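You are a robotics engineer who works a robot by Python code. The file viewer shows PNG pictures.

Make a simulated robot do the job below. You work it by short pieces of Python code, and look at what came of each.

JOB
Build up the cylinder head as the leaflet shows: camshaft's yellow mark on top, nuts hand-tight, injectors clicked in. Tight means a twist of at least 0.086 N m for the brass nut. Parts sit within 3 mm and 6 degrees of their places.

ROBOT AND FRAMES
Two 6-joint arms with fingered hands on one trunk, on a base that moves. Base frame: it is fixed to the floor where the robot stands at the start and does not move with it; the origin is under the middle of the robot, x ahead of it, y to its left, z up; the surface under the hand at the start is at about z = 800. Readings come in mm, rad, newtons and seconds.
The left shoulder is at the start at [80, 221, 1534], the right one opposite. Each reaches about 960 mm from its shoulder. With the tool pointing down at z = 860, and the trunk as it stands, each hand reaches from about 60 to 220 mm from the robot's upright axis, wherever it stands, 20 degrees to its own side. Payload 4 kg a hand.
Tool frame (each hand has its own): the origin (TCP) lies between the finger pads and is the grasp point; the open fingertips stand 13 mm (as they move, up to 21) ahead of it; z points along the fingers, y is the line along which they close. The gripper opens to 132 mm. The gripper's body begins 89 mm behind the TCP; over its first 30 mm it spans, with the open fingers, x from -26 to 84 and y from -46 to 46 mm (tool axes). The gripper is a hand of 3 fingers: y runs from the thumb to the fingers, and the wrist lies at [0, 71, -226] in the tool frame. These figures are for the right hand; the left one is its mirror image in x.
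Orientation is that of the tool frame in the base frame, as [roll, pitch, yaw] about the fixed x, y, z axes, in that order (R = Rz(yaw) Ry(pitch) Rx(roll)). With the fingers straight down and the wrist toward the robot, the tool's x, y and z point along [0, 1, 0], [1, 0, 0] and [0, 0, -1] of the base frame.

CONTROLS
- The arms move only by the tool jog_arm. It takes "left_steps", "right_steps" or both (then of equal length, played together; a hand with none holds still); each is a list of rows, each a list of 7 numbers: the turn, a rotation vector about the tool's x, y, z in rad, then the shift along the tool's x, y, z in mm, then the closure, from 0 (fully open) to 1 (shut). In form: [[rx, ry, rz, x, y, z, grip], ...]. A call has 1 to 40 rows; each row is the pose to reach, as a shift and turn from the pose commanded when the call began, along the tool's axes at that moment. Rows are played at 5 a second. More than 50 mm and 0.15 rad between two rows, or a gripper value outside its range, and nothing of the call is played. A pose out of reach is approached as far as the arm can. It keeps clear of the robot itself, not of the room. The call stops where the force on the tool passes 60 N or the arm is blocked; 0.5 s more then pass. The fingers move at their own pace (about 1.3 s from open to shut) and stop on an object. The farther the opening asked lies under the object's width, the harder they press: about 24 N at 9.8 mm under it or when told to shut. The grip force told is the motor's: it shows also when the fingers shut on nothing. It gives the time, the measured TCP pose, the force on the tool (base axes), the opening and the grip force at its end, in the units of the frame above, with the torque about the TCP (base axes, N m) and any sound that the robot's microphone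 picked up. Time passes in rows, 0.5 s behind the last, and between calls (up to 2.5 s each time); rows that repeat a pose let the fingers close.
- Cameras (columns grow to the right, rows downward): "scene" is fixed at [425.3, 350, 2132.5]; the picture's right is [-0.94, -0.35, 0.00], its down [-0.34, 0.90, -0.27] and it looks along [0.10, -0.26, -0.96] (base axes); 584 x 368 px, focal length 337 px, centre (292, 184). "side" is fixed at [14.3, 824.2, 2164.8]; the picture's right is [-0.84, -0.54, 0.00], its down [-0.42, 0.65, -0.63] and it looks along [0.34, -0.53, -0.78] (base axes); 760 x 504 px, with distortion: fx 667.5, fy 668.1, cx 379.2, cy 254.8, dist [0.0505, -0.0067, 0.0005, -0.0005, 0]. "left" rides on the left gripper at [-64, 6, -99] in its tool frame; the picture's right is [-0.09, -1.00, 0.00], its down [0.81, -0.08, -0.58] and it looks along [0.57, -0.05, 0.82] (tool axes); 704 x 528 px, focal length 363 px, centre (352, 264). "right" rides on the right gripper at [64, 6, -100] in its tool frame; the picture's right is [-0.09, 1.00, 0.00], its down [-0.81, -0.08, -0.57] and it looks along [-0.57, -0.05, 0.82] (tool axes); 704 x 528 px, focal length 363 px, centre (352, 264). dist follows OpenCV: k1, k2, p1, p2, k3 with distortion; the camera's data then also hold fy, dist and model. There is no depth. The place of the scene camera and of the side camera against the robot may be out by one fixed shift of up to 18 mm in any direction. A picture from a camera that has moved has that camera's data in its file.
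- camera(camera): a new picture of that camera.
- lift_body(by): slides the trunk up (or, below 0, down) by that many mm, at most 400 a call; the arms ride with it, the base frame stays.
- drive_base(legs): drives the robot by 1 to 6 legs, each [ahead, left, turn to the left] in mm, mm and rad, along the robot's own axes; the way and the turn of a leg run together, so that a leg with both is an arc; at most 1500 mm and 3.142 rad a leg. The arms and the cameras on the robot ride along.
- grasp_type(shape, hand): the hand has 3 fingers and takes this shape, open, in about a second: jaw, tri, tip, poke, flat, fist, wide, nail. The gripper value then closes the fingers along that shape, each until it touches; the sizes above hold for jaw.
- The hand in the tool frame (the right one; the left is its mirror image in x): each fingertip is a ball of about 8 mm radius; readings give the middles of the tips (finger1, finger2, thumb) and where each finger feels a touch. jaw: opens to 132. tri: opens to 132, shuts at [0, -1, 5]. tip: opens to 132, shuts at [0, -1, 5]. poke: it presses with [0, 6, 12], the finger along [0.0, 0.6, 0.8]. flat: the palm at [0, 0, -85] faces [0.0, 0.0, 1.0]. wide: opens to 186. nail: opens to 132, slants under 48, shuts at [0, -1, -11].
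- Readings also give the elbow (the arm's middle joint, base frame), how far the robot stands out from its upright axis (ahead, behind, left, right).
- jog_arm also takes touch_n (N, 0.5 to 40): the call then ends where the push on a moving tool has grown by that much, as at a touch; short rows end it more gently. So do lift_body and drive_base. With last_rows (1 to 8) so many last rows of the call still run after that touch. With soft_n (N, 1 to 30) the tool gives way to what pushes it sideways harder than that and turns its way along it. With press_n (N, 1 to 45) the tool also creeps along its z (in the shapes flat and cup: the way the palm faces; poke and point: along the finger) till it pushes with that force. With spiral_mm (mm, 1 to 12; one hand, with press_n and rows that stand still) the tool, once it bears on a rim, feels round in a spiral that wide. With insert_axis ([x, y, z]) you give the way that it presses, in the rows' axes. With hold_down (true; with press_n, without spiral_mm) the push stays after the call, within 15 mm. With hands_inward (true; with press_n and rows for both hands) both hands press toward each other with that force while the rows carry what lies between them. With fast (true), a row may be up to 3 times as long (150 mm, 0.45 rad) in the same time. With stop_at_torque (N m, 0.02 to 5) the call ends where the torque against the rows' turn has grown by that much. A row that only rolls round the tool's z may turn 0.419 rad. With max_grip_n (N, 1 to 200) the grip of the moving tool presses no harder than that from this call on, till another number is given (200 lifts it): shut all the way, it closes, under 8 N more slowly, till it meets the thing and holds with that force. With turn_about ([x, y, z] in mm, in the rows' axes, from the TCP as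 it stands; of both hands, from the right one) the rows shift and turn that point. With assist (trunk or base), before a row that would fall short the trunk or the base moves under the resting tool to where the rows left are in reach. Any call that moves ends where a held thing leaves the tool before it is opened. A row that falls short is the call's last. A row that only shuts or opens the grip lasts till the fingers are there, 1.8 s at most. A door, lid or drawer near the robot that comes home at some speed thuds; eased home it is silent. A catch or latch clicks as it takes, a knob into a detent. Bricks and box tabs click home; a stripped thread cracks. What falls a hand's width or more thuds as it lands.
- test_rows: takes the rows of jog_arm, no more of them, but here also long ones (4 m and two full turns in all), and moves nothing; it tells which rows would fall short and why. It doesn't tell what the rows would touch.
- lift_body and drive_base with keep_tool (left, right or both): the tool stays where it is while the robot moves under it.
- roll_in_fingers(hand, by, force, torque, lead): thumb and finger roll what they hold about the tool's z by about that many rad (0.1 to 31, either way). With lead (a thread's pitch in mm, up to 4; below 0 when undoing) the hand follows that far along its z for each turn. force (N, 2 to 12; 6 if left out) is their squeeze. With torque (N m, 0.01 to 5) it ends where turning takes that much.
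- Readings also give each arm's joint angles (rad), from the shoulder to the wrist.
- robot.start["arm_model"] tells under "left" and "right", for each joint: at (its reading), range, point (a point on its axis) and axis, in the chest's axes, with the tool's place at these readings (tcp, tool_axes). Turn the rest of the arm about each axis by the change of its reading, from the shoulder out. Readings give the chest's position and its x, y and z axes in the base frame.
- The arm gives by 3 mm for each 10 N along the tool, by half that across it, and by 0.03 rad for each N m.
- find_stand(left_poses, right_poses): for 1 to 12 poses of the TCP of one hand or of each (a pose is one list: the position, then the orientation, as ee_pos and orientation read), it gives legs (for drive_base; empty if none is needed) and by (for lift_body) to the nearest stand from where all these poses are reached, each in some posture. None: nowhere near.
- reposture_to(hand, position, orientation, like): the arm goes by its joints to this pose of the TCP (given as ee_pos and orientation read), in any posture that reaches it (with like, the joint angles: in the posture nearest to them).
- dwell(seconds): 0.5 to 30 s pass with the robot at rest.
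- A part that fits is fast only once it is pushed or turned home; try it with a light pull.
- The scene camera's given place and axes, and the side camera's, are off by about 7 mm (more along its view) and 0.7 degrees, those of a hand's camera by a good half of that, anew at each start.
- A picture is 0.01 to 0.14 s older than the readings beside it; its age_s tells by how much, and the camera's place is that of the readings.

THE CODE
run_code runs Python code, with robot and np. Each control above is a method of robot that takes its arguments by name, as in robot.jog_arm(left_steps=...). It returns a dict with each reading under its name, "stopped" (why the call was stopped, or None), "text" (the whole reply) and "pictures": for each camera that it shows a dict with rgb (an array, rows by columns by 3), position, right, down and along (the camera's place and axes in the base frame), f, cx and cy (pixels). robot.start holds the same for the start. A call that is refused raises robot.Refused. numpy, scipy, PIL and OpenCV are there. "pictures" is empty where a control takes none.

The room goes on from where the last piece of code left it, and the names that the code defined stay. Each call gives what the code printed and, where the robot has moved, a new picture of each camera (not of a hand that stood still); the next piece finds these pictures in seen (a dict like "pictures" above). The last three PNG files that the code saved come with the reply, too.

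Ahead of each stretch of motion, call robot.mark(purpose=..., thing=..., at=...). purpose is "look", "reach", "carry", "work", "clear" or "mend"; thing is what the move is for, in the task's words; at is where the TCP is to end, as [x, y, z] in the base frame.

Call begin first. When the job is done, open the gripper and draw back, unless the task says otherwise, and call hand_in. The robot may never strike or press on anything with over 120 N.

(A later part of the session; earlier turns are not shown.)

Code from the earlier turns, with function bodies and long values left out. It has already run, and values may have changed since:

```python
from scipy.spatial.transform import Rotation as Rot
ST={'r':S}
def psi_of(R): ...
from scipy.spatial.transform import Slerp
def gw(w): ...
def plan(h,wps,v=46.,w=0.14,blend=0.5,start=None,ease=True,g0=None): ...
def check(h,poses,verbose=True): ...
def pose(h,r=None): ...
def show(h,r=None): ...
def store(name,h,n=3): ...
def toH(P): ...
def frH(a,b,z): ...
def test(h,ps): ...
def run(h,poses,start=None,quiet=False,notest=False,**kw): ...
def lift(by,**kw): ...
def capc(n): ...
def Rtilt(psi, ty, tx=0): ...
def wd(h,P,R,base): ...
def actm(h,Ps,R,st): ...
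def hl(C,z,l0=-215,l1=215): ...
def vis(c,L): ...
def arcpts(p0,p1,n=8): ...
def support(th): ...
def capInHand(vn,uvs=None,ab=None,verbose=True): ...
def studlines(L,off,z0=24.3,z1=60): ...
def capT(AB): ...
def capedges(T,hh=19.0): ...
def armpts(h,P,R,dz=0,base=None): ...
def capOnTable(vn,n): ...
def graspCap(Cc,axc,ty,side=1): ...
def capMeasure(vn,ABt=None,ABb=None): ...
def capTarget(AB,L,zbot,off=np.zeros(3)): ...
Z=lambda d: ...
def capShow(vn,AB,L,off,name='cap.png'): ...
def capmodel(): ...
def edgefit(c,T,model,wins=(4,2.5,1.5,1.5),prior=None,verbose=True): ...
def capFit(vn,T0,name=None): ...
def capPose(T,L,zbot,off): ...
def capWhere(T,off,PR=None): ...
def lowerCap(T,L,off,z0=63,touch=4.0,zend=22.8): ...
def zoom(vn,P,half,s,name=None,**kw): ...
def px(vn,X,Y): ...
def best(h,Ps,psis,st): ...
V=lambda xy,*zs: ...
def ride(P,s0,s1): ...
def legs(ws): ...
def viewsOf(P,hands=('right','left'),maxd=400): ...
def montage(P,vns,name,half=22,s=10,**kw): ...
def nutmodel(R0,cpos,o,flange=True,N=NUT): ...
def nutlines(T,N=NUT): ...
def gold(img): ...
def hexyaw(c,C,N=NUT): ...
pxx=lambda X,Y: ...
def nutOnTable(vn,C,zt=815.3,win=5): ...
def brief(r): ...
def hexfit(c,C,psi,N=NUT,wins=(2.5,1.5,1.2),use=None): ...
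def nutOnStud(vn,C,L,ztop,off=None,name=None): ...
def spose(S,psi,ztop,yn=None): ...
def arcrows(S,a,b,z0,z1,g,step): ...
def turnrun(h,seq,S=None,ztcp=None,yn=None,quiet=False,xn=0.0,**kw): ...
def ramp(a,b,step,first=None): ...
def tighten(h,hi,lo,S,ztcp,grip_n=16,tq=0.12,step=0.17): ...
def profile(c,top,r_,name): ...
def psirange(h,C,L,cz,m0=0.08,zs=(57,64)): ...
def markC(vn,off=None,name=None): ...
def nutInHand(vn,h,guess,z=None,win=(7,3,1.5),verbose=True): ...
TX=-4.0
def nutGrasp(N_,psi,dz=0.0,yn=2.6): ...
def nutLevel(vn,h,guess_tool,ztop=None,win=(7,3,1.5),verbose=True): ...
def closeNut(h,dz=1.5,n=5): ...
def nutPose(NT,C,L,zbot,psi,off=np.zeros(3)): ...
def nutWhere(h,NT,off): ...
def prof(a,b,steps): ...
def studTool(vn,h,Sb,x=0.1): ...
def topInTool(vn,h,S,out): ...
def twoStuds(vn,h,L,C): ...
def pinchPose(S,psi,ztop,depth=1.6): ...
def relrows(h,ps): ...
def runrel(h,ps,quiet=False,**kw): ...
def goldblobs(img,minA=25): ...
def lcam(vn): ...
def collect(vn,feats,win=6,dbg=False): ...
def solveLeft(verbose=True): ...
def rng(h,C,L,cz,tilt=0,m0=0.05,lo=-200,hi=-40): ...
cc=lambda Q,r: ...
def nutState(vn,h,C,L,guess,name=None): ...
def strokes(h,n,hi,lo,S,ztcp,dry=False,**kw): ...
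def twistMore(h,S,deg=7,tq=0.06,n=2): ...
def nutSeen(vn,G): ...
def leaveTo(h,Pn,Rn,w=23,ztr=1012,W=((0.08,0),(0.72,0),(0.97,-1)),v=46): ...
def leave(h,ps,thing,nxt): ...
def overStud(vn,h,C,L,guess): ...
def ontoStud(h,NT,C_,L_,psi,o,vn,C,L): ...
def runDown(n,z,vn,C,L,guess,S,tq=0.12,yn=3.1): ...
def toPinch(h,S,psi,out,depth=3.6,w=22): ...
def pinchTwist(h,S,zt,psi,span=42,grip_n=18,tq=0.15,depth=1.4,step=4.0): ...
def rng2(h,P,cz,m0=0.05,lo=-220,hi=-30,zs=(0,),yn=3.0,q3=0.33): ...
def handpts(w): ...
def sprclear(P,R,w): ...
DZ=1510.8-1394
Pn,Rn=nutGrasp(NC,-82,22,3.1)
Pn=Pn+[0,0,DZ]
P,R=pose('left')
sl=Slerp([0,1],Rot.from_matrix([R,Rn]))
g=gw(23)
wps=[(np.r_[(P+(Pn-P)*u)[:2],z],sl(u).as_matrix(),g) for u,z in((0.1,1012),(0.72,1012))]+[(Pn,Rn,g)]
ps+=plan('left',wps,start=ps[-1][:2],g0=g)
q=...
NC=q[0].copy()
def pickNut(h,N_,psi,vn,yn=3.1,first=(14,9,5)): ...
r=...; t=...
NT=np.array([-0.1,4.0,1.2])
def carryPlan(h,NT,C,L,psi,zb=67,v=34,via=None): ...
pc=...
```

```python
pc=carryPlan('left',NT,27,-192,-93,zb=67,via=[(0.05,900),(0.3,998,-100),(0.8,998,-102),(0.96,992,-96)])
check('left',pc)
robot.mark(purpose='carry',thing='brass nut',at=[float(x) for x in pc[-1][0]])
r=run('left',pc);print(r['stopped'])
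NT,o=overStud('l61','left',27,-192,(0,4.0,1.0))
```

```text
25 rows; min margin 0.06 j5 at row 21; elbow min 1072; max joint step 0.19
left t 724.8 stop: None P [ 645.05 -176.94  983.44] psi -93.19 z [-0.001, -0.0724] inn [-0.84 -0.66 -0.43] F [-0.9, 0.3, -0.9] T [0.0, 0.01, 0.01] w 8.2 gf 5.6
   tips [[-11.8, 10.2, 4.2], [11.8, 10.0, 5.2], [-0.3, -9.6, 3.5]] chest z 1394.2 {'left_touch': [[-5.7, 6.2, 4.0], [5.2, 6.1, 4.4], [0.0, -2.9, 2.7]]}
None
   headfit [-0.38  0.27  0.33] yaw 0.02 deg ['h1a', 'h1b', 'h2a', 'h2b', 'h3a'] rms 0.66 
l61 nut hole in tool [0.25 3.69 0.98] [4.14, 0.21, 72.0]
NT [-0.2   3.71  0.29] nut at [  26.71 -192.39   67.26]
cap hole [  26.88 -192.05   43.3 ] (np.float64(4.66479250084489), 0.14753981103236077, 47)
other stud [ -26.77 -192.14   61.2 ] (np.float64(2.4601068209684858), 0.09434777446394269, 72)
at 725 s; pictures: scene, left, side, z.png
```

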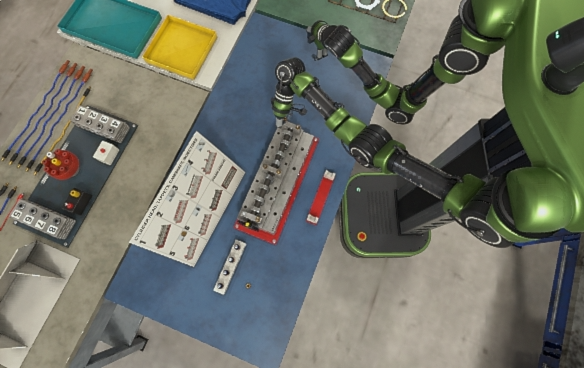

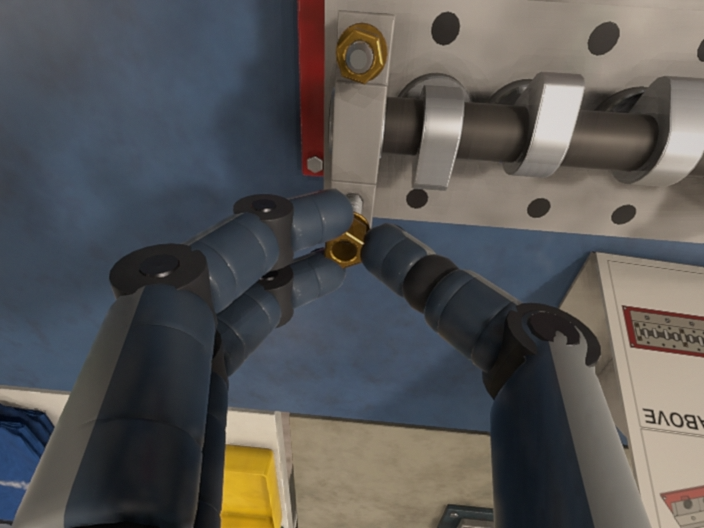

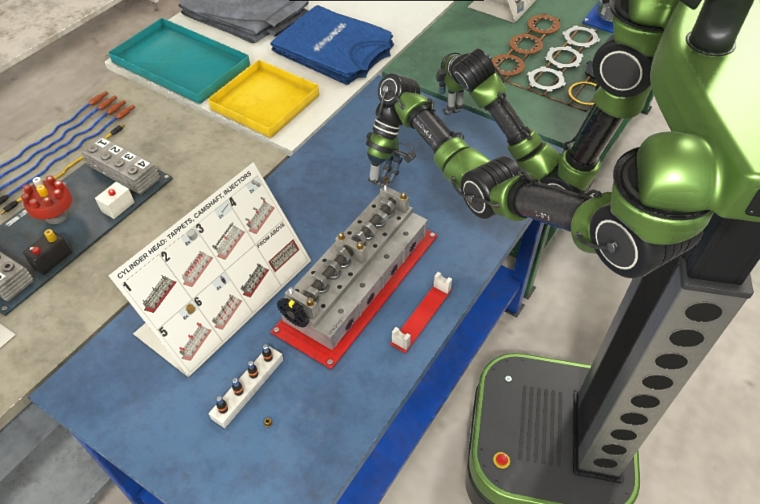

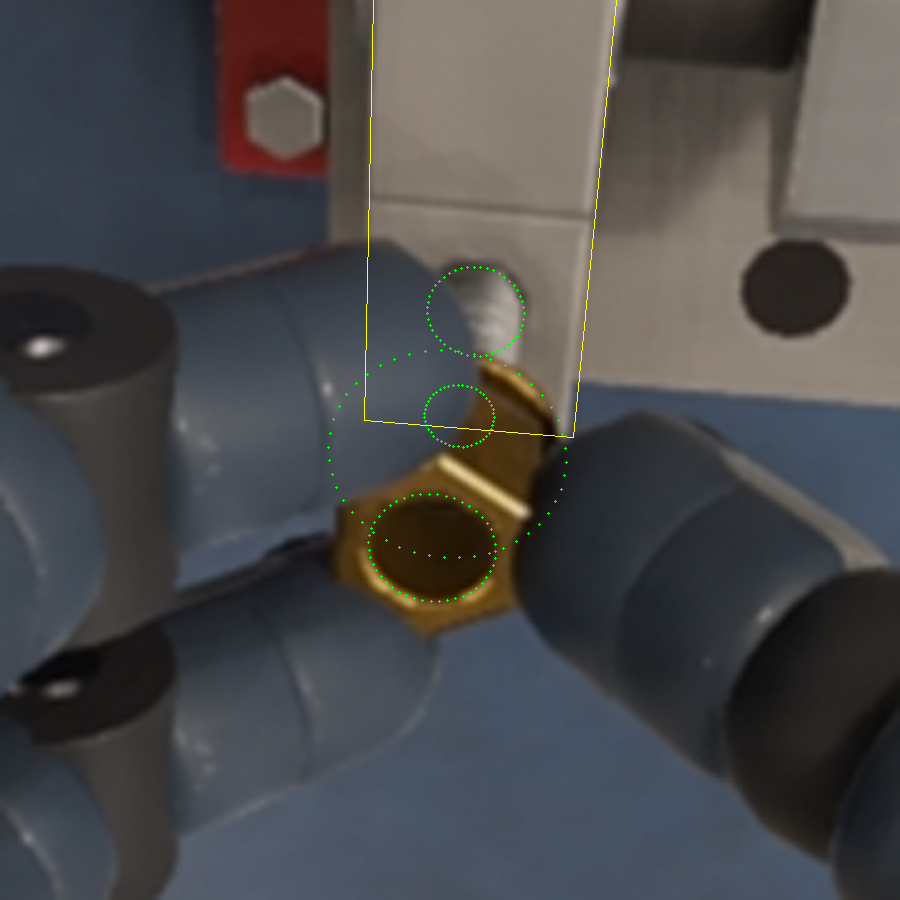

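```python
NT=NT+[0.1,0.1,0.15]
S,out,fl=ontoStud('left',NT,27.1,-192.05,-93,o,'l62',27,-192)
print(rng2('left',frH(27,-192,57),ST['r']['chest position'][2],zs=(0,5),m0=0.04))
```

```text
left t 727.3 stop: stopped in row 8 (left hand): the force on the tool changed by as much as was asked; the commanded pose now lies on the row's line, as far along as the tool got P [ 645.81 -176.67  965.33] psi -92.94 z [-0.0046, -0.0674] inn [ 1.31 -0.49 -1.06] F [-3.1, 2.0, 0.9] T [0.03, 0.03, -0.04] w 5.6 gf 5.1
   tips [[-12.5, 9.1, 5.6], [12.2, 9.2, 3.9], [0.3, -10.9, 4.4]] chest z 1394.2 {'left_touch': [[-5.5, 7.1, 5.5], [4.9, 5.1, 4.8], [0.4, -4.1, 4.4]], 'stopped in row 8 (left hand)': "the force on the tool changed by as much as was asked; the commanded pose now lies on the row's line, as far along as the tool got"}
stopped in row 8 (left hand): the force on the tool changed by as much as was asked; the commanded pose now lies on the row's line, as far along as the tool got [  27.57 -192.22   48.99]
   headfit [-0.58  0.52 -0.13] yaw -0.09 deg ['h1a', 'h1b', 'h2a', 'h2b', 'h3a'] rms 0.64 
l62 stud [  27.32 -191.84   61.2 ] r 2.56 | stud stands out 0.84 side 0.07 flats 26.4 af 12.76 res 0.05 n 24
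   nut top at tool z 3.3 (centred) / 2.2 (head)
[ 645.07 -179.86  964.2 ] [-0.58  3.14  1.35]
-84..-192(108) -212..-220(8)
at 727 s; pictures: scene, left, side, z.png
```

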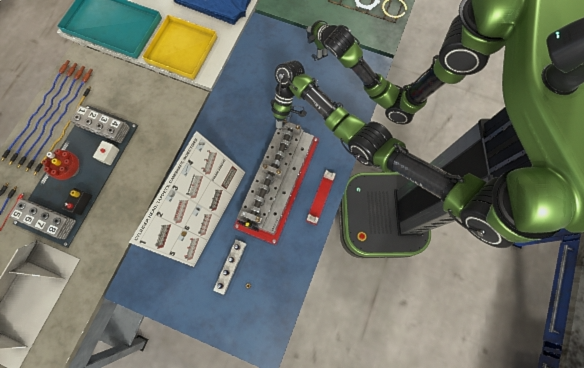

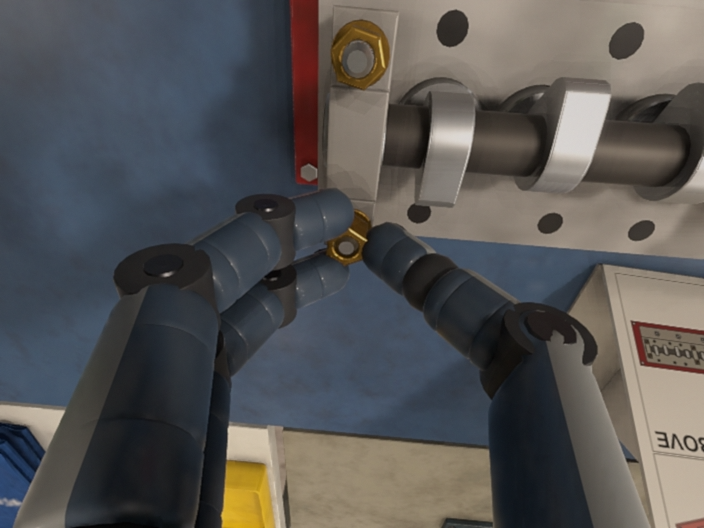

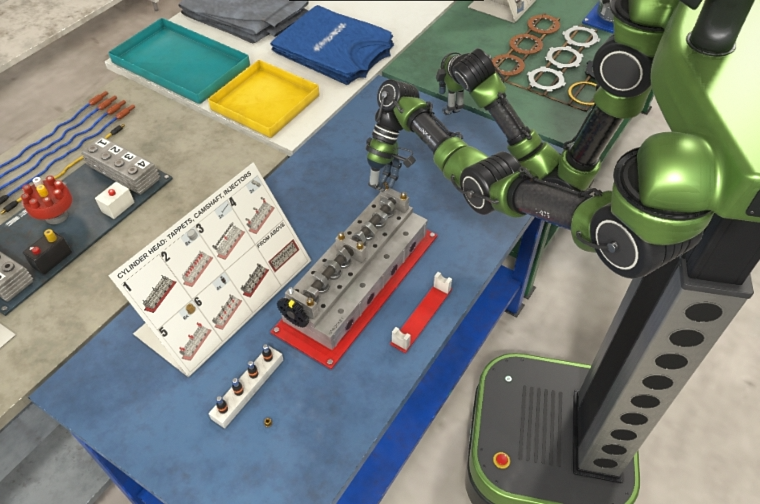

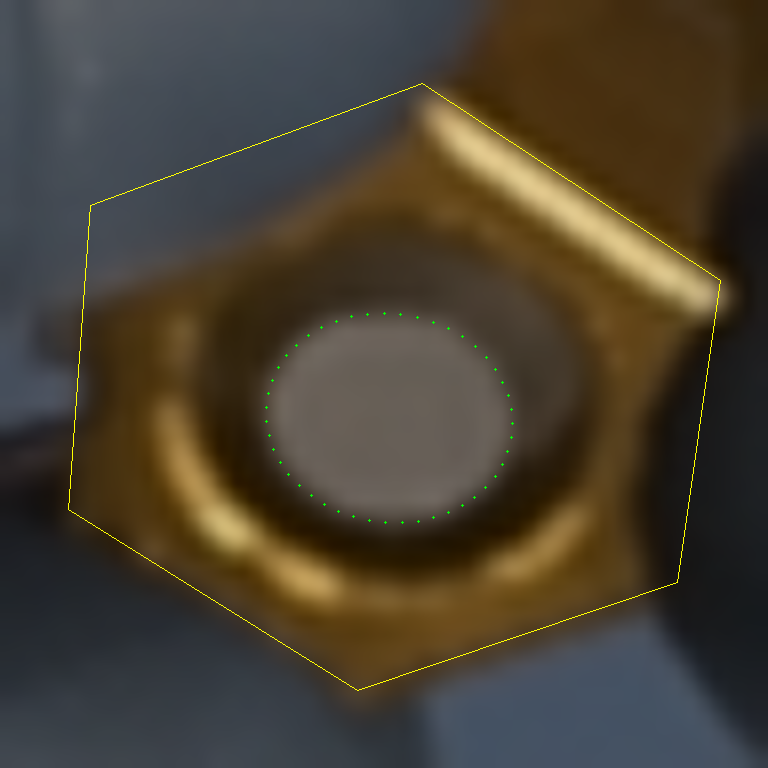

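```python
P,R=pose('left');hi,lo=-84,-191
robot.mark(purpose='work',thing='brass nut',at=[float(x) for x in P])
r=turnrun('left',[(a,1,0,1.0) for a in ramp(-93,lo,0.3,0.1)],S+[-0.2,0.1,0],P[2]-0.5,yn=3.4,xn=-0.1,press_n=3);brief(r)
S1,out,fl=nutState('l63','left',27,-192,1.1,'z.png');topInTool('l63','left',S1,out);P,R=pose('left');print(S1,R.T@(S1-P))
```

```text
left t 729.5 stop: None P [ 649.03 -182.14  965.83] psi 169.02 z [-0.0011, 0.0001] inn [ 1.85 -1.83  2.51] F [-1.5, 1.6, 2.5] T [0.03, 0.05, -0.02] w 6.0 gf 4.9
   tips [[-12.5, 9.9, 4.4], [12.2, 9.2, 3.9], [0.1, -10.5, 3.5]] chest z 1396.2 {'left_touch': [[-6.4, 6.8, 8.2], [6.3, 6.5, 10.1], [-0.4, -2.3, 2.9]]}
   took 2.2 s
['clock: 729.5', "left joints allow a turn about the tool's z of: [0.0, -1.745]"]
   headfit [ 0.53 -0.09  0.13] yaw -0.13 deg ['h1a', 'h1b', 'i1'] rms 0.15 
l63 stud [  26.7  -192.48   61.2 ] r 2.54 | stud stands out 1.33 side 0.01 flats 51.7 af 13.08 res 0.03 n 22
   nut top at tool z 3.4 (centred) / 2.7 (head)
[ 645.55 -181.11  964.45] [-0.35  3.62  1.38]
at 729 s; pictures: scene, left, side, z.png
```

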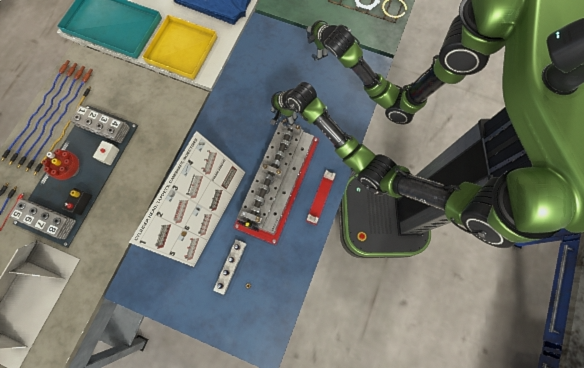

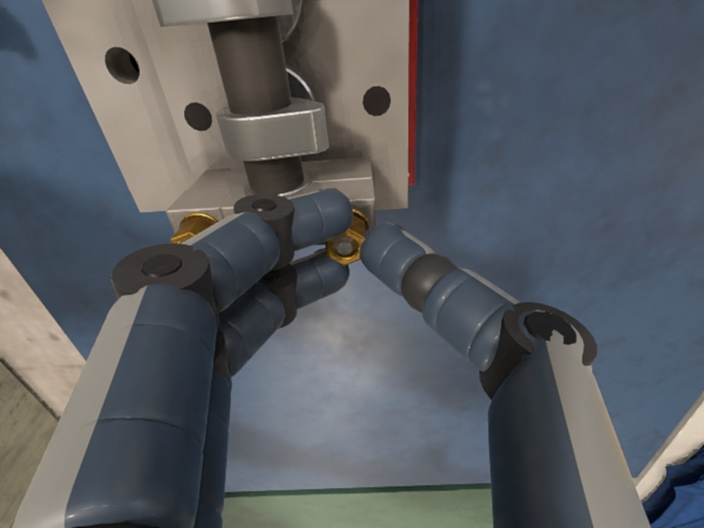

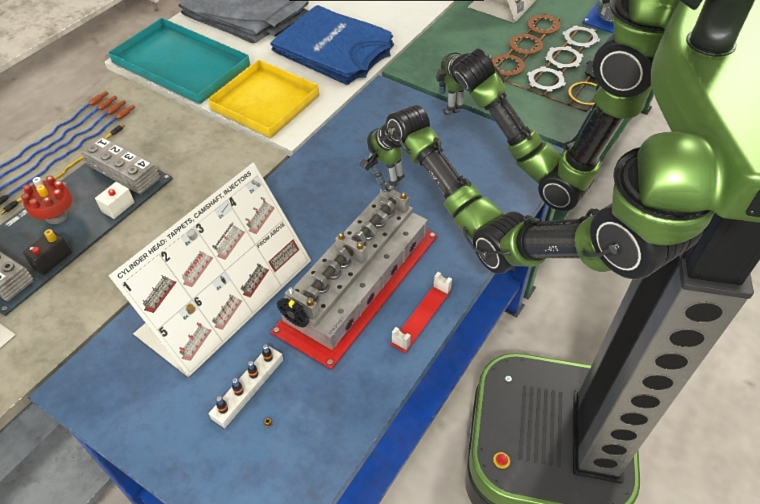

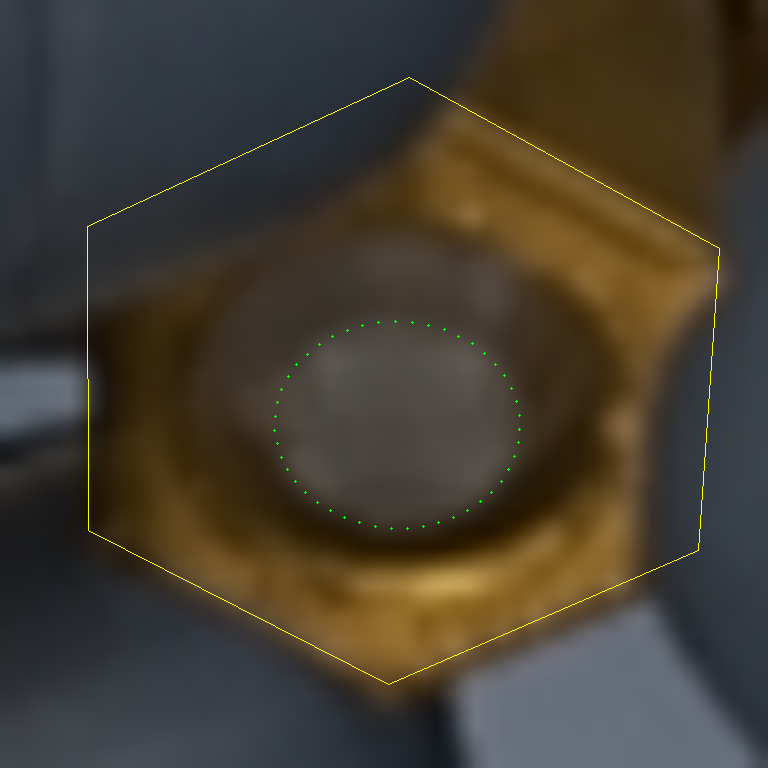

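```python
SA=np.r_[S1[0]-0.3,S1[1]+0.6,S1[2]]
S2,out,fl=runDown(3,964.2,'l64',27,-192,2.4,SA)
```

```text
left t 744.2 stop: None P [ 648.33 -181.49  963.44] psi 169.01 z [0.0015, 0.0008] inn [ 0.12 -1.11 -2.16] F [-0.3, -2.3, 0.1] T [-0.03, 0.06, 0.01] w 2.7 gf 9.6
   tips [[-11.9, 9.6, 4.9], [12.2, 6.9, 5.0], [-0.7, -9.7, 3.9]] chest z 1395.3 {'left_touch': [[-7.2, 5.1, 6.5], [6.9, 7.7, 11.2], [0.7, -4.2, 4.7]]}
   took 14.7 s
['clock: 744.2', "left joints allow a turn about the tool's z of: [0.0, -1.745]"]
   headfit [-0.22  0.18  1.6 ] yaw -0.08 deg ['h1a', 'h1b', 'i1'] rms 0.04 
l64 stud [  27.14 -191.99   61.2 ] r 2.54 | stud stands out 2.16 side 0.10 flats 58.2 af 13.04 res 0.08 n 28
   nut top at tool z 0.6 (centred) / -0.3 (head)
[ 645.24 -180.35  965.92] [-0.53  3.25 -2.48]
at 744 s; pictures: scene, left, side, z.png
```

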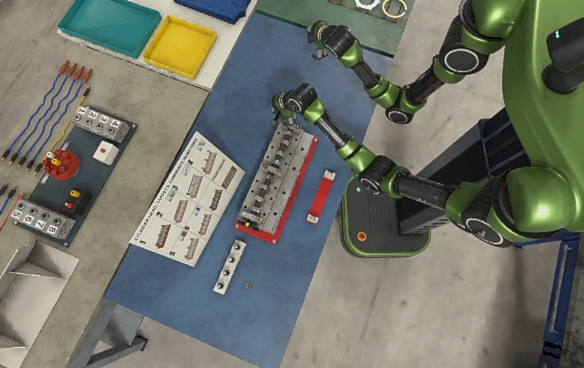

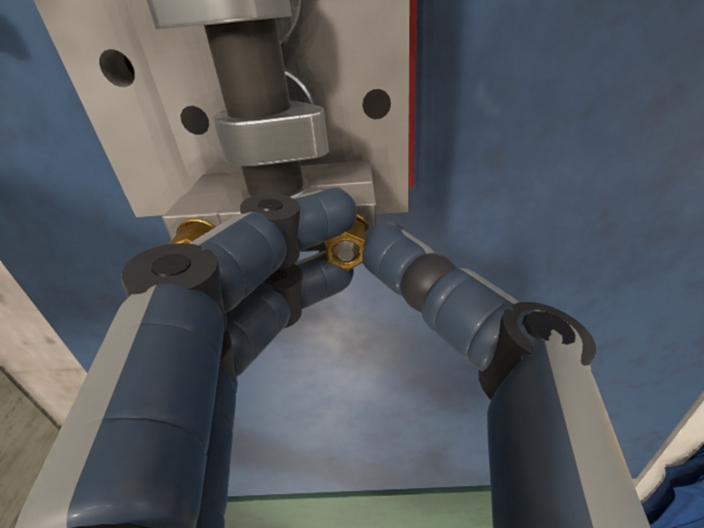

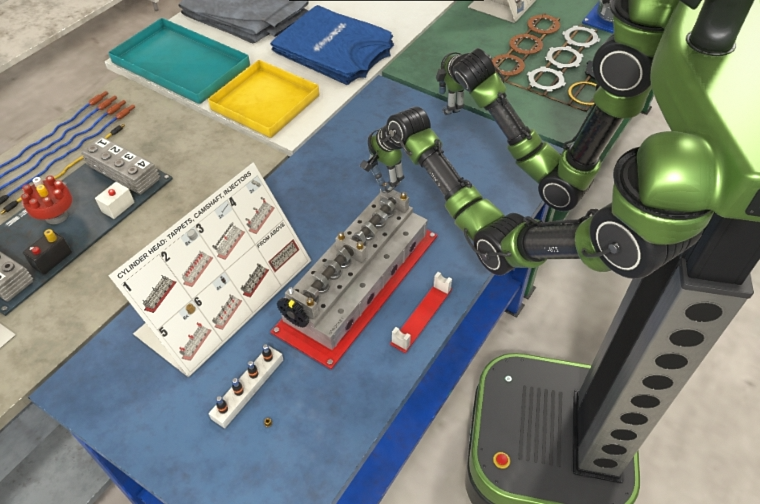

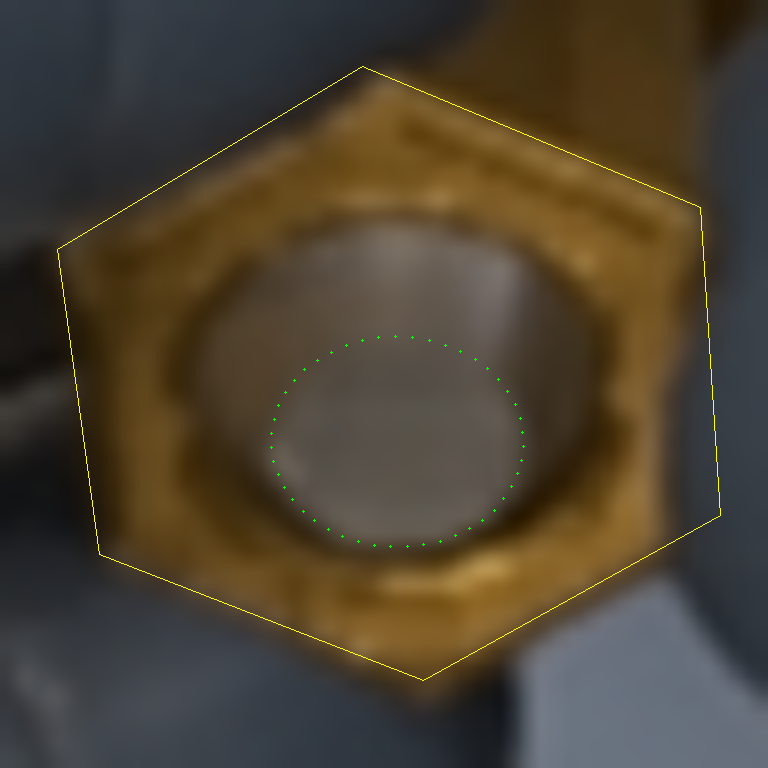

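```python
S2,out,fl=runDown(3,963.3,'l65',27,-192,3.4,S2+[0,-0.3,0])
```

```text
left t 759.7 stop: None P [ 648.4  -181.27  960.36] psi 169.04 z [-0.0013, 0.0001] inn [ 0.33 -0.08 -2.94] F [0.0, -0.8, -1.0] T [0.02, -0.03, 0.01] w 4.6 gf 7.7
   tips [[-11.9, 9.6, 4.9], [12.2, 6.9, 5.0], [0.2, -11.1, 3.7]] chest z 1395.3 {'left_touch': [[-7.5, 5.8, 7.2], [5.8, 5.7, 9.8], [0.6, -4.1, 4.0]]}
   took 15.5 s
['clock: 759.7', "left joints allow a turn about the tool's z of: [0.0, -1.745]"]
   headfit [ 0.35  0.39 -0.97] yaw -0.08 deg ['h1a', 'h1b', 'i1'] rms 0.10 
l65 stud [  26.89 -192.91   61.2 ] r 2.39 | stud stands out 3.86 side 0.41 flats 0.2 af 13.09 res 0.04 n 26
   nut top at tool z 0.5 (centred) / 0.9 (head)
[ 645.54 -181.06  963.36] [ 0.33  2.85 -3.  ]
at 760 s; pictures: scene, side, z.png
```

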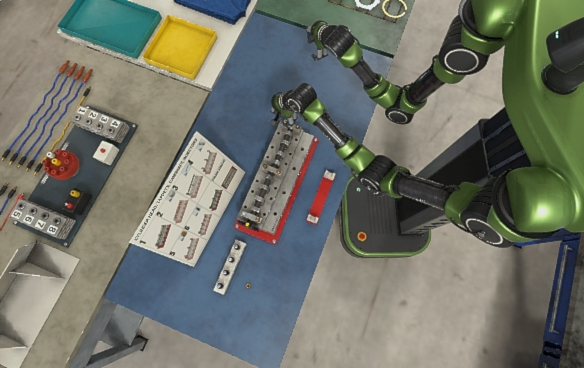

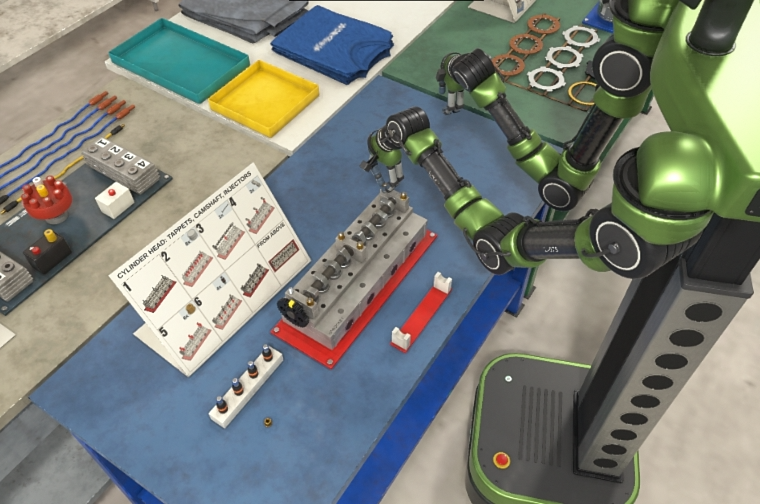

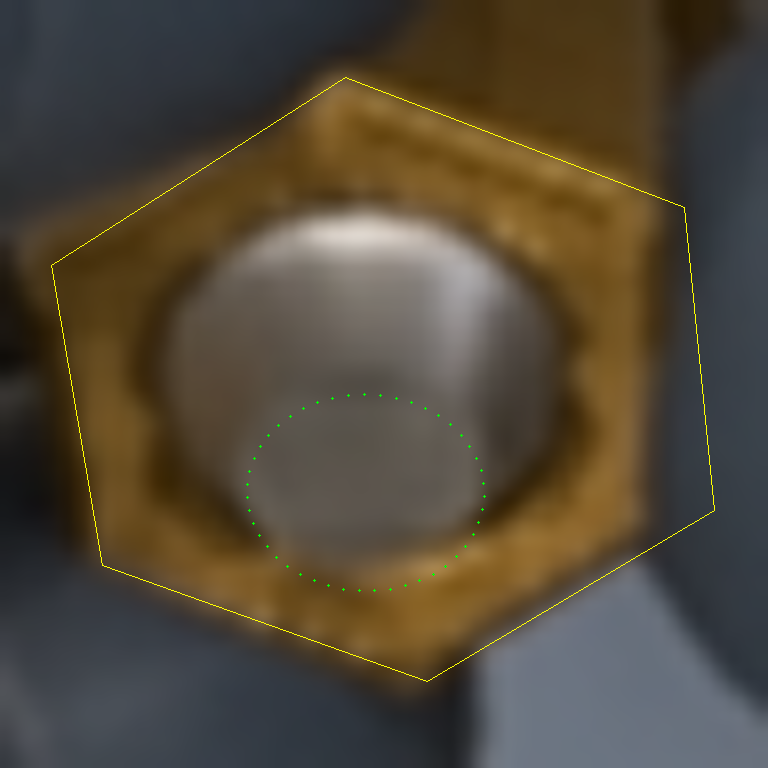

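```python
S2,out,fl=runDown(3,960.2,'l66',27,-192,4.6,S2+[-0.2,0.2,0])
```

```text
left t 774.8 stop: None P [ 648.65 -181.12  963.11] psi 169.03 z [0.0019, -0.0001] inn [0.75 0.94 2.91] F [3.0, -3.2, 0.4] T [-0.03, -0.02, 0.0] w 5.4 gf 10.5
   tips [[-11.7, 9.4, 4.1], [12.4, 8.6, 4.6], [-0.5, -10.5, 3.0]] chest z 1394.1 {'left_touch': [[-6.7, 5.4, 3.8], [6.7, 7.7, 4.4], [1.4, -3.1, 3.0]]}
   took 15.1 s
['clock: 774.8', "left joints allow a turn about the tool's z of: [0.0, -1.745]"]
   headfit [-0.52  0.22  0.91] yaw -0.06 deg ['h1a', 'h1b', 'i1'] rms 0.04 
l66 stud [  27.29 -191.98   61.2 ] r 2.51 | stud stands out 5.02 side 0.22 flats 2.6 af 12.29 res 0.03 n 15
   nut top at tool z 3.2 (centred) / 2.9 (head)
[ 645.09 -180.31  965.24] [-0.12  3.64 -2.14]
at 775 s; pictures: scene, side, z.png
```

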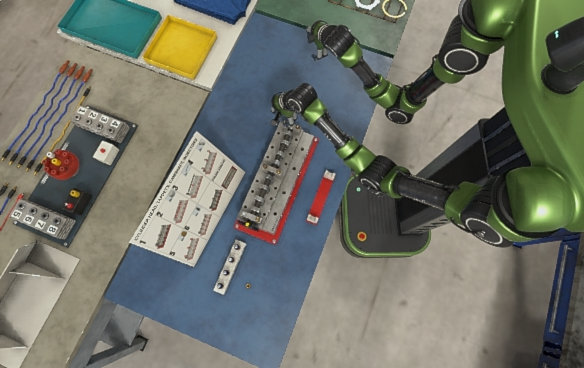

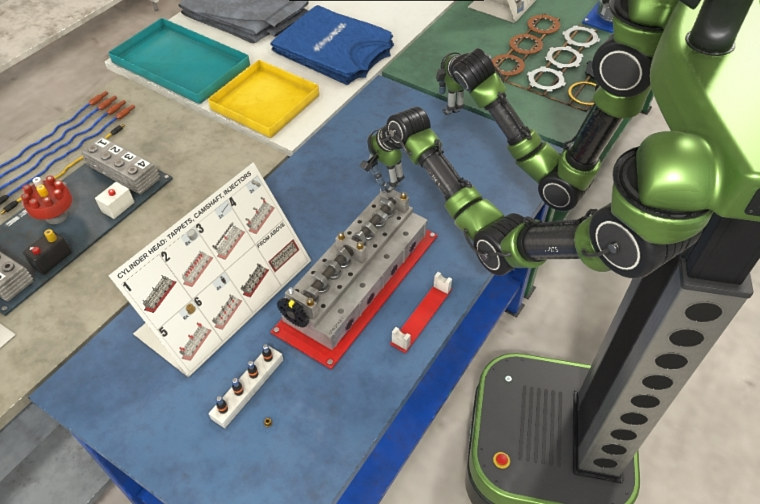

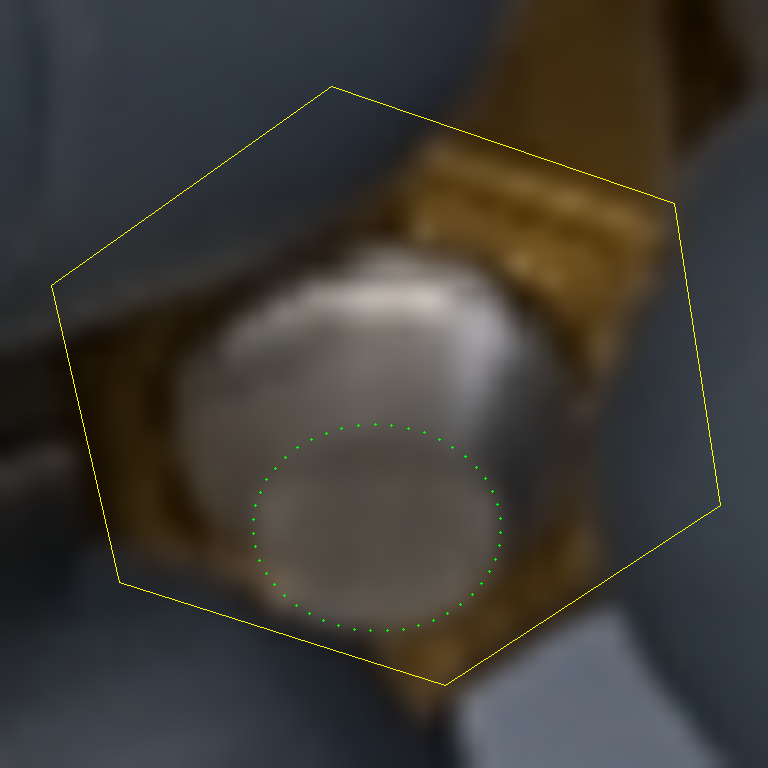

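```python
S2,out,fl=runDown(3,961.4,'l67',27,-192,5.5,S2+[0.3,-0.4,0],tq=0.10)
```

```text
left t 790.8 stop: None P [ 648.6  -181.36  961.39] psi 168.98 z [0.0004, 0.0003] inn [ 0.47 -0.18 -0.03] F [4.4, -4.6, -0.3] T [0.01, -0.05, 0.04] w 4.9 gf 10.1
   tips [[-12.1, 10.1, 4.0], [11.6, 5.1, 3.9], [0.0, -11.1, 4.5]] chest z 1394.1 {'left_touch': [[-7.8, 5.8, 3.6], [5.8, 3.3, 4.3], [0.9, -3.4, 3.3]]}
   took 16.0 s
['clock: 790.8', "left joints allow a turn about the tool's z of: [0.0, -1.745]"]
   headfit [0.08 0.48 0.72] yaw -0.02 deg ['h1a', 'h1b', 'i1'] rms 0.04 
l67 stud [  27.1  -192.17   61.2 ] r 2.57 | stud stands out 5.98 side 0.22 flats 7.1 af 12.65 res 0.03 n 20
   nut top at tool z 3.2 (centred) / 2.3 (head)
[ 645.5  -180.23  965.04] [-0.52  3.26 -3.66]
at 791 s; pictures: scene, side, z.png
```

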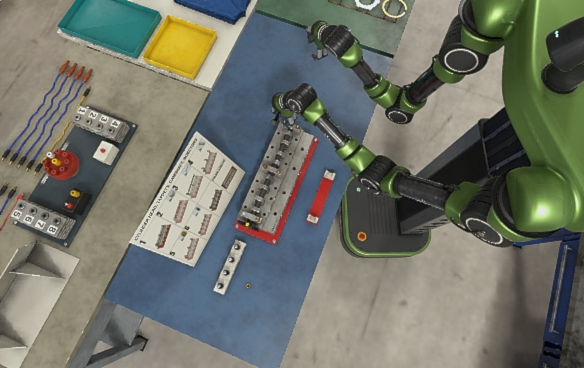

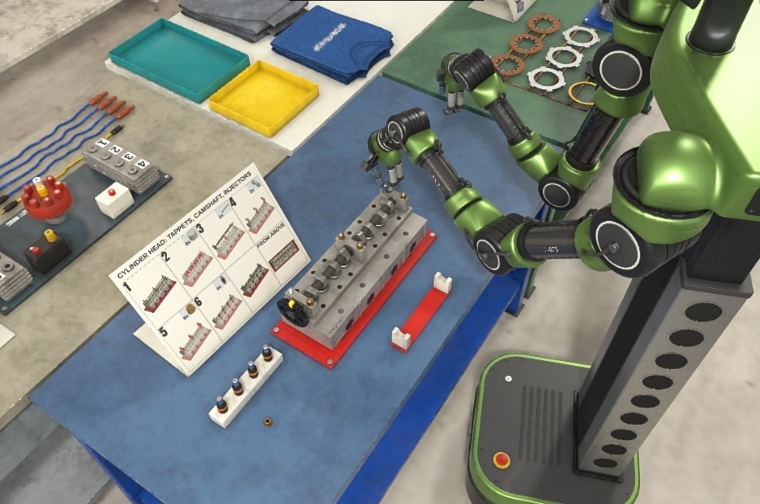

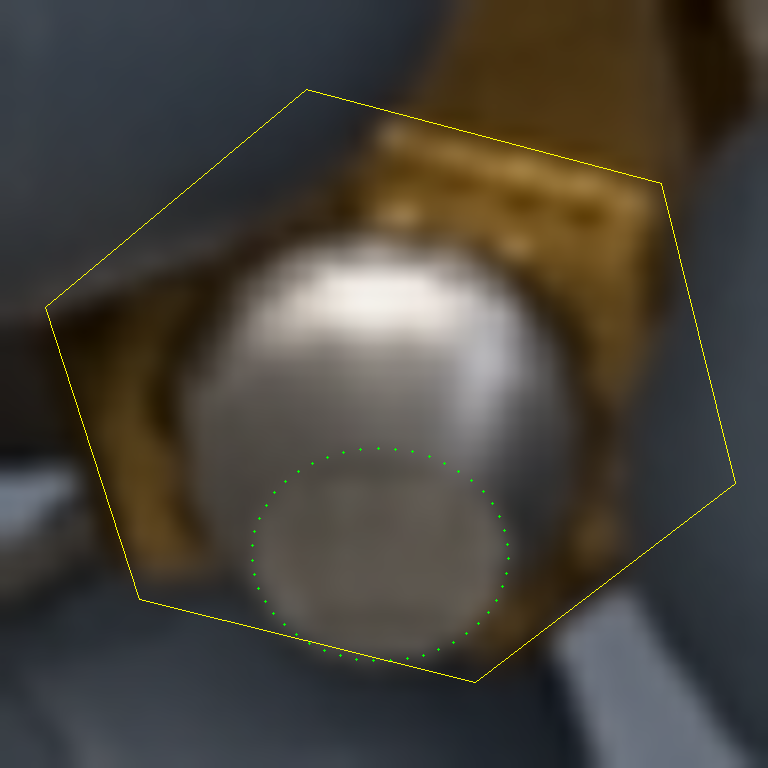

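```python
psi=-140;SA=np.r_[645.4,-180.3,964.8]
ps=toPinch('left',SA,psi,5.6,depth=3.0)
r=runrel('left',ps);brief(r)
S2,out,fl=nutState('l68','left',27,-192,5.5,'z.png');P,R=pose('left');print(S2,R.T@(S2-[0,0,out]-P))
psi=(fl-27+140+30)%60-30-140;print(psi)
```

```text
left t 795.0 stop: None P [ 641.35 -175.49  962.1 ] psi -139.99 z [-0.0537, -0.0449] inn [ 0.15  1.65 -0.4 ] F [0.0, 0.1, 0.3] T [-0.04, -0.01, 0.0] w 22.6 gf 0.1
   tips [[-11.9, 18.9, 4.9], [12.0, 19.6, 5.2], [-0.2, -20.2, 3.9]] chest z 1395.5 {}
['clock: 795.0', "left joints allow a turn about the tool's z of: [0.873, -0.873]"]
   headfit [ 0.68 -0.57  0.92] yaw 0.28 deg ['h1a', 'h1b', 'h2a'] rms 0.46 
l68 stud [  26.75 -192.2    61.2 ] r 2.48 | stud stands out 5.30 side 0.12 flats 5.5 af 12.98 res 0.06 n 40
[ 645.75 -181.3   965.25] [7.28 0.22 2.17]
-141.51963866863557
at 795 s; pictures: scene, left, side, z.png
```

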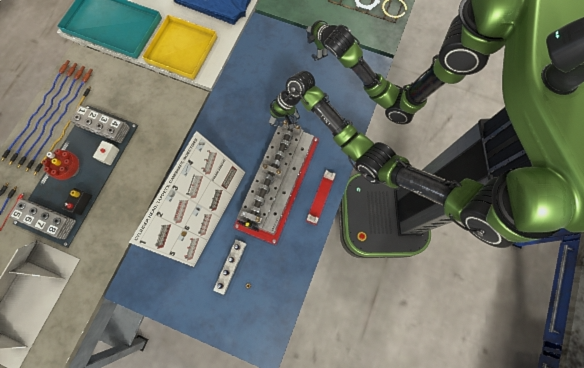

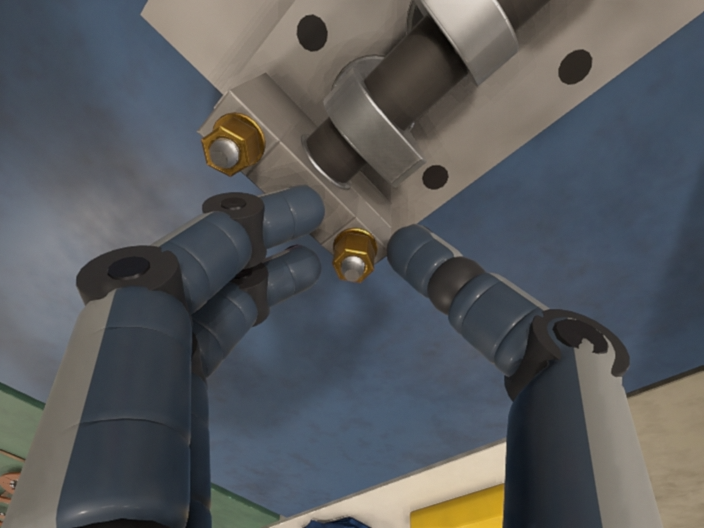

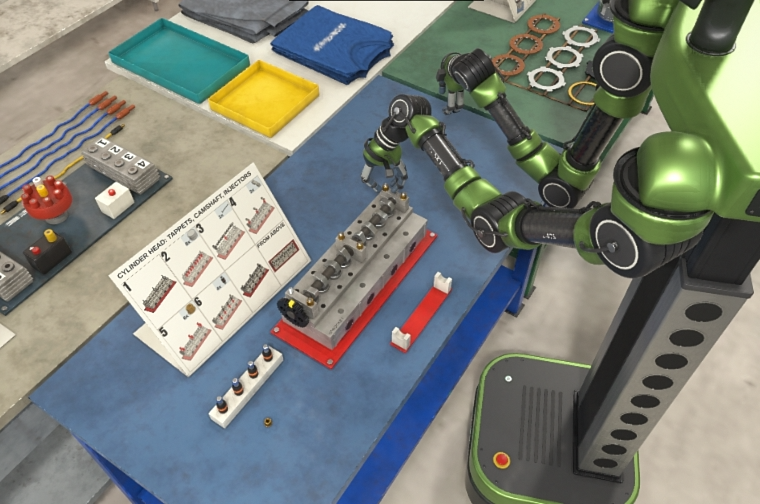

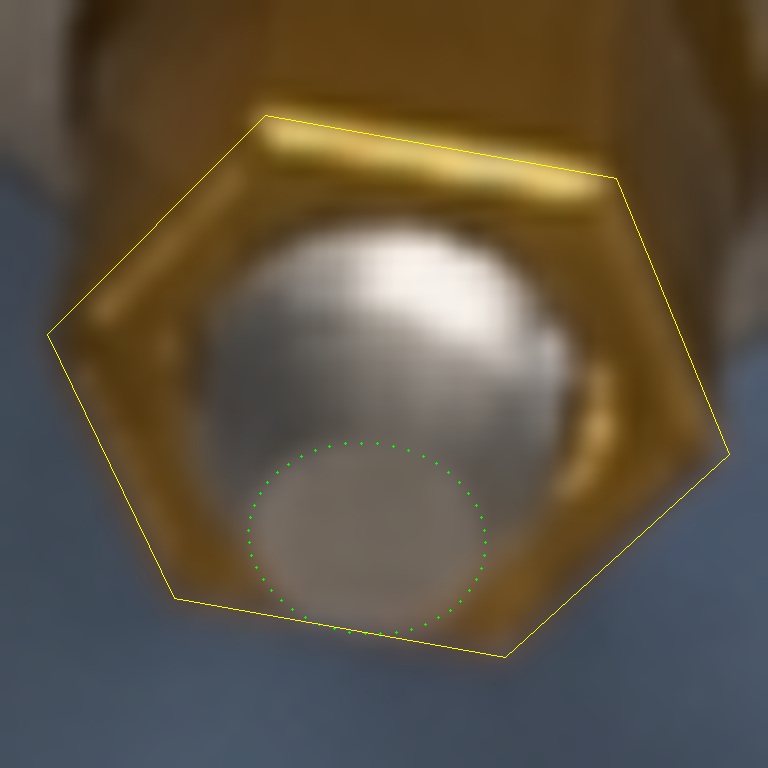

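```python
r=pinchTwist('left',S2+[0,0.2,0],S2[2]-5.4,-141,span=50,step=4.0,tq=0.16,depth=2.0);brief(r)
S3,out,fl=nutState('l69','left',27,-192,5.4,'z2.png')
```

```text
left t 796.5 stop: None P [ 642.03 -176.09  961.91] psi -140.97 z [-0.0548, -0.0437] inn [1.17 2.15 0.23] F [0.9, 0.8, -0.4] T [-0.03, 0.03, 0.0] w 4.2 gf 10.6
   tips [[-11.8, 1.8, 2.7], [12.2, 13.3, 4.8], [-0.3, -9.7, 3.9]] chest z 1395.5 {'left_touch': [None, [9.0, 7.6, 5.6], [2.9, -4.4, 3.7]]}
left t 801.4 stop: None P [ 647.28 -171.26  961.93] psi 169.08 z [-0.0705, 0.0144] inn [0.34 3.77 0.09] F [3.2, 6.5, 0.2] T [0.05, -0.02, 0.0] w 3.6 gf 17.8
   tips [[-12.1, -1.8, 1.1], [12.6, 12.2, 4.8], [-0.7, -9.1, 3.2]] chest z 1394.7 {'left_touch': [None, [11.7, 5.9, 5.6], [2.8, -4.5, 2.8]]}
['clock: 801.4', "left joints allow a turn about the tool's z of: [0.0, -1.571]"]
   headfit [0.61 0.32 0.06] yaw -0.33 deg ['h1a', 'h1b', 'i1'] rms 0.15 
l69 stud [  26.68 -192.38   61.2 ] r 2.42 | stud stands out 6.47 side 0.05 flats 41.3 af 12.93 res 0.06 n 20
at 801 s; pictures: scene, left, side, z2.png
```

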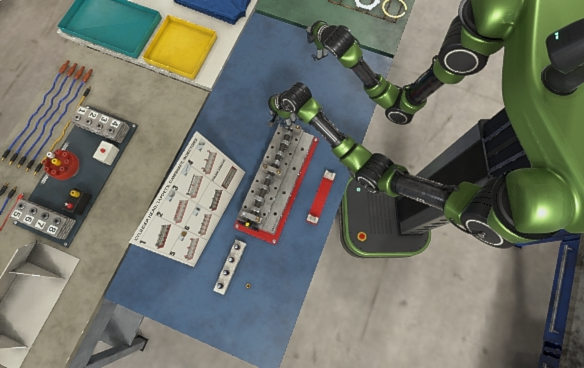

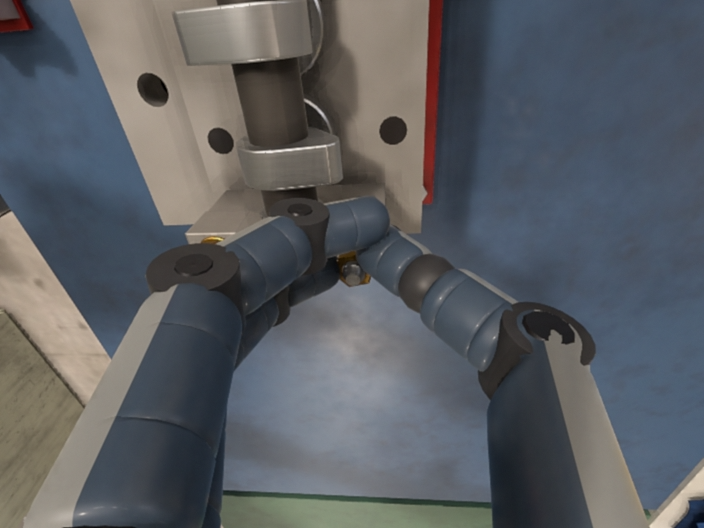

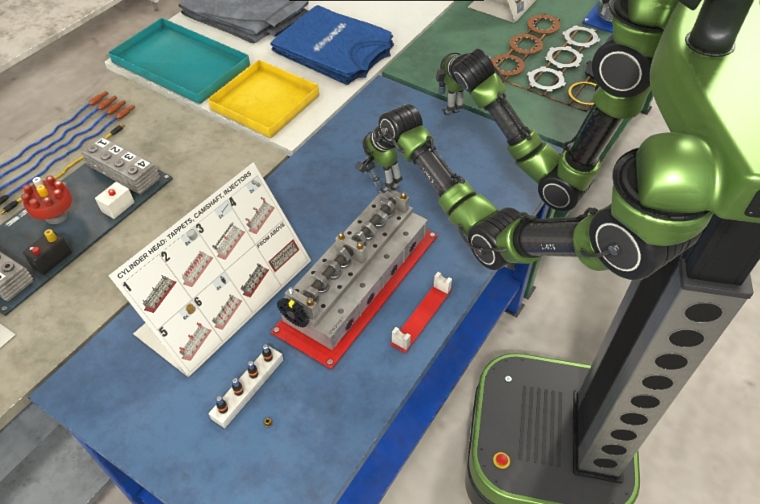

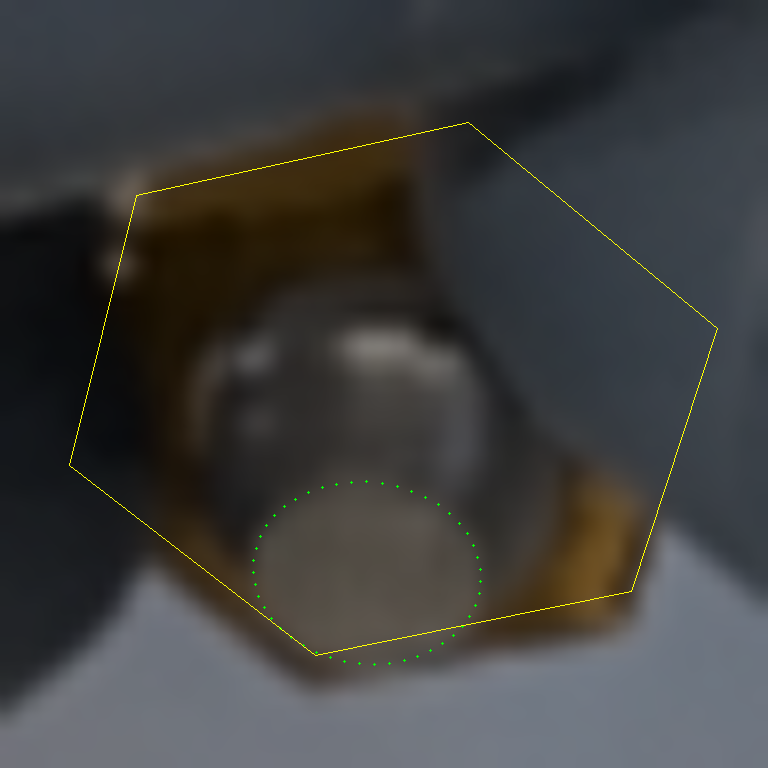

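```python
robot.mark(purpose='work',thing='brass nut',at=[float(x) for x in pose('left')[0]])
psi=-165;print(S3);SA=np.r_[S3[:2],964.6]
ps=toPinch('left',SA,psi,5.4,depth=2.6)
r=runrel('left',ps);brief(r)
S2,out,fl=nutState('l70','left',27,-192,5.4,'z.png');P,R=pose('left');print(S2,R.T@(S2-[0,0,out]-P))
psi=(fl-27+165+30)%60-30-165;print(psi)
```

```text
[ 645.6  -180.59  964.39]
left t 805.2 stop: None P [ 643.59 -177.66  961.65] psi -165.05 z [-0.0683, -0.0189] inn [-0.7  -2.78 -0.6 ] F [-0.5, 0.6, -0.5] T [-0.02, 0.0, 0.01] w 22.3 gf 0.1
   tips [[-11.6, 18.7, 4.4], [12.7, 19.1, 4.3], [0.2, -19.1, 4.2]] chest z 1395.5 {}
['clock: 805.2', "left joints allow a turn about the tool's z of: [0.349, -1.222]"]
   headfit [1.28 0.57 0.17] yaw 0.04 deg ['h1a', 'h1b'] rms 0.04 
l70 stud [  27.04 -192.34   61.2 ] r 2.45 | stud stands out 5.81 side 0.06 flats 40.3 af 12.86 res 0.05 n 36
[ 646.63 -180.32  964.5 ] [ 3.35 -2.46  2.79]
-166.728099271449
at 805 s; pictures: scene, left, side, z.png
```

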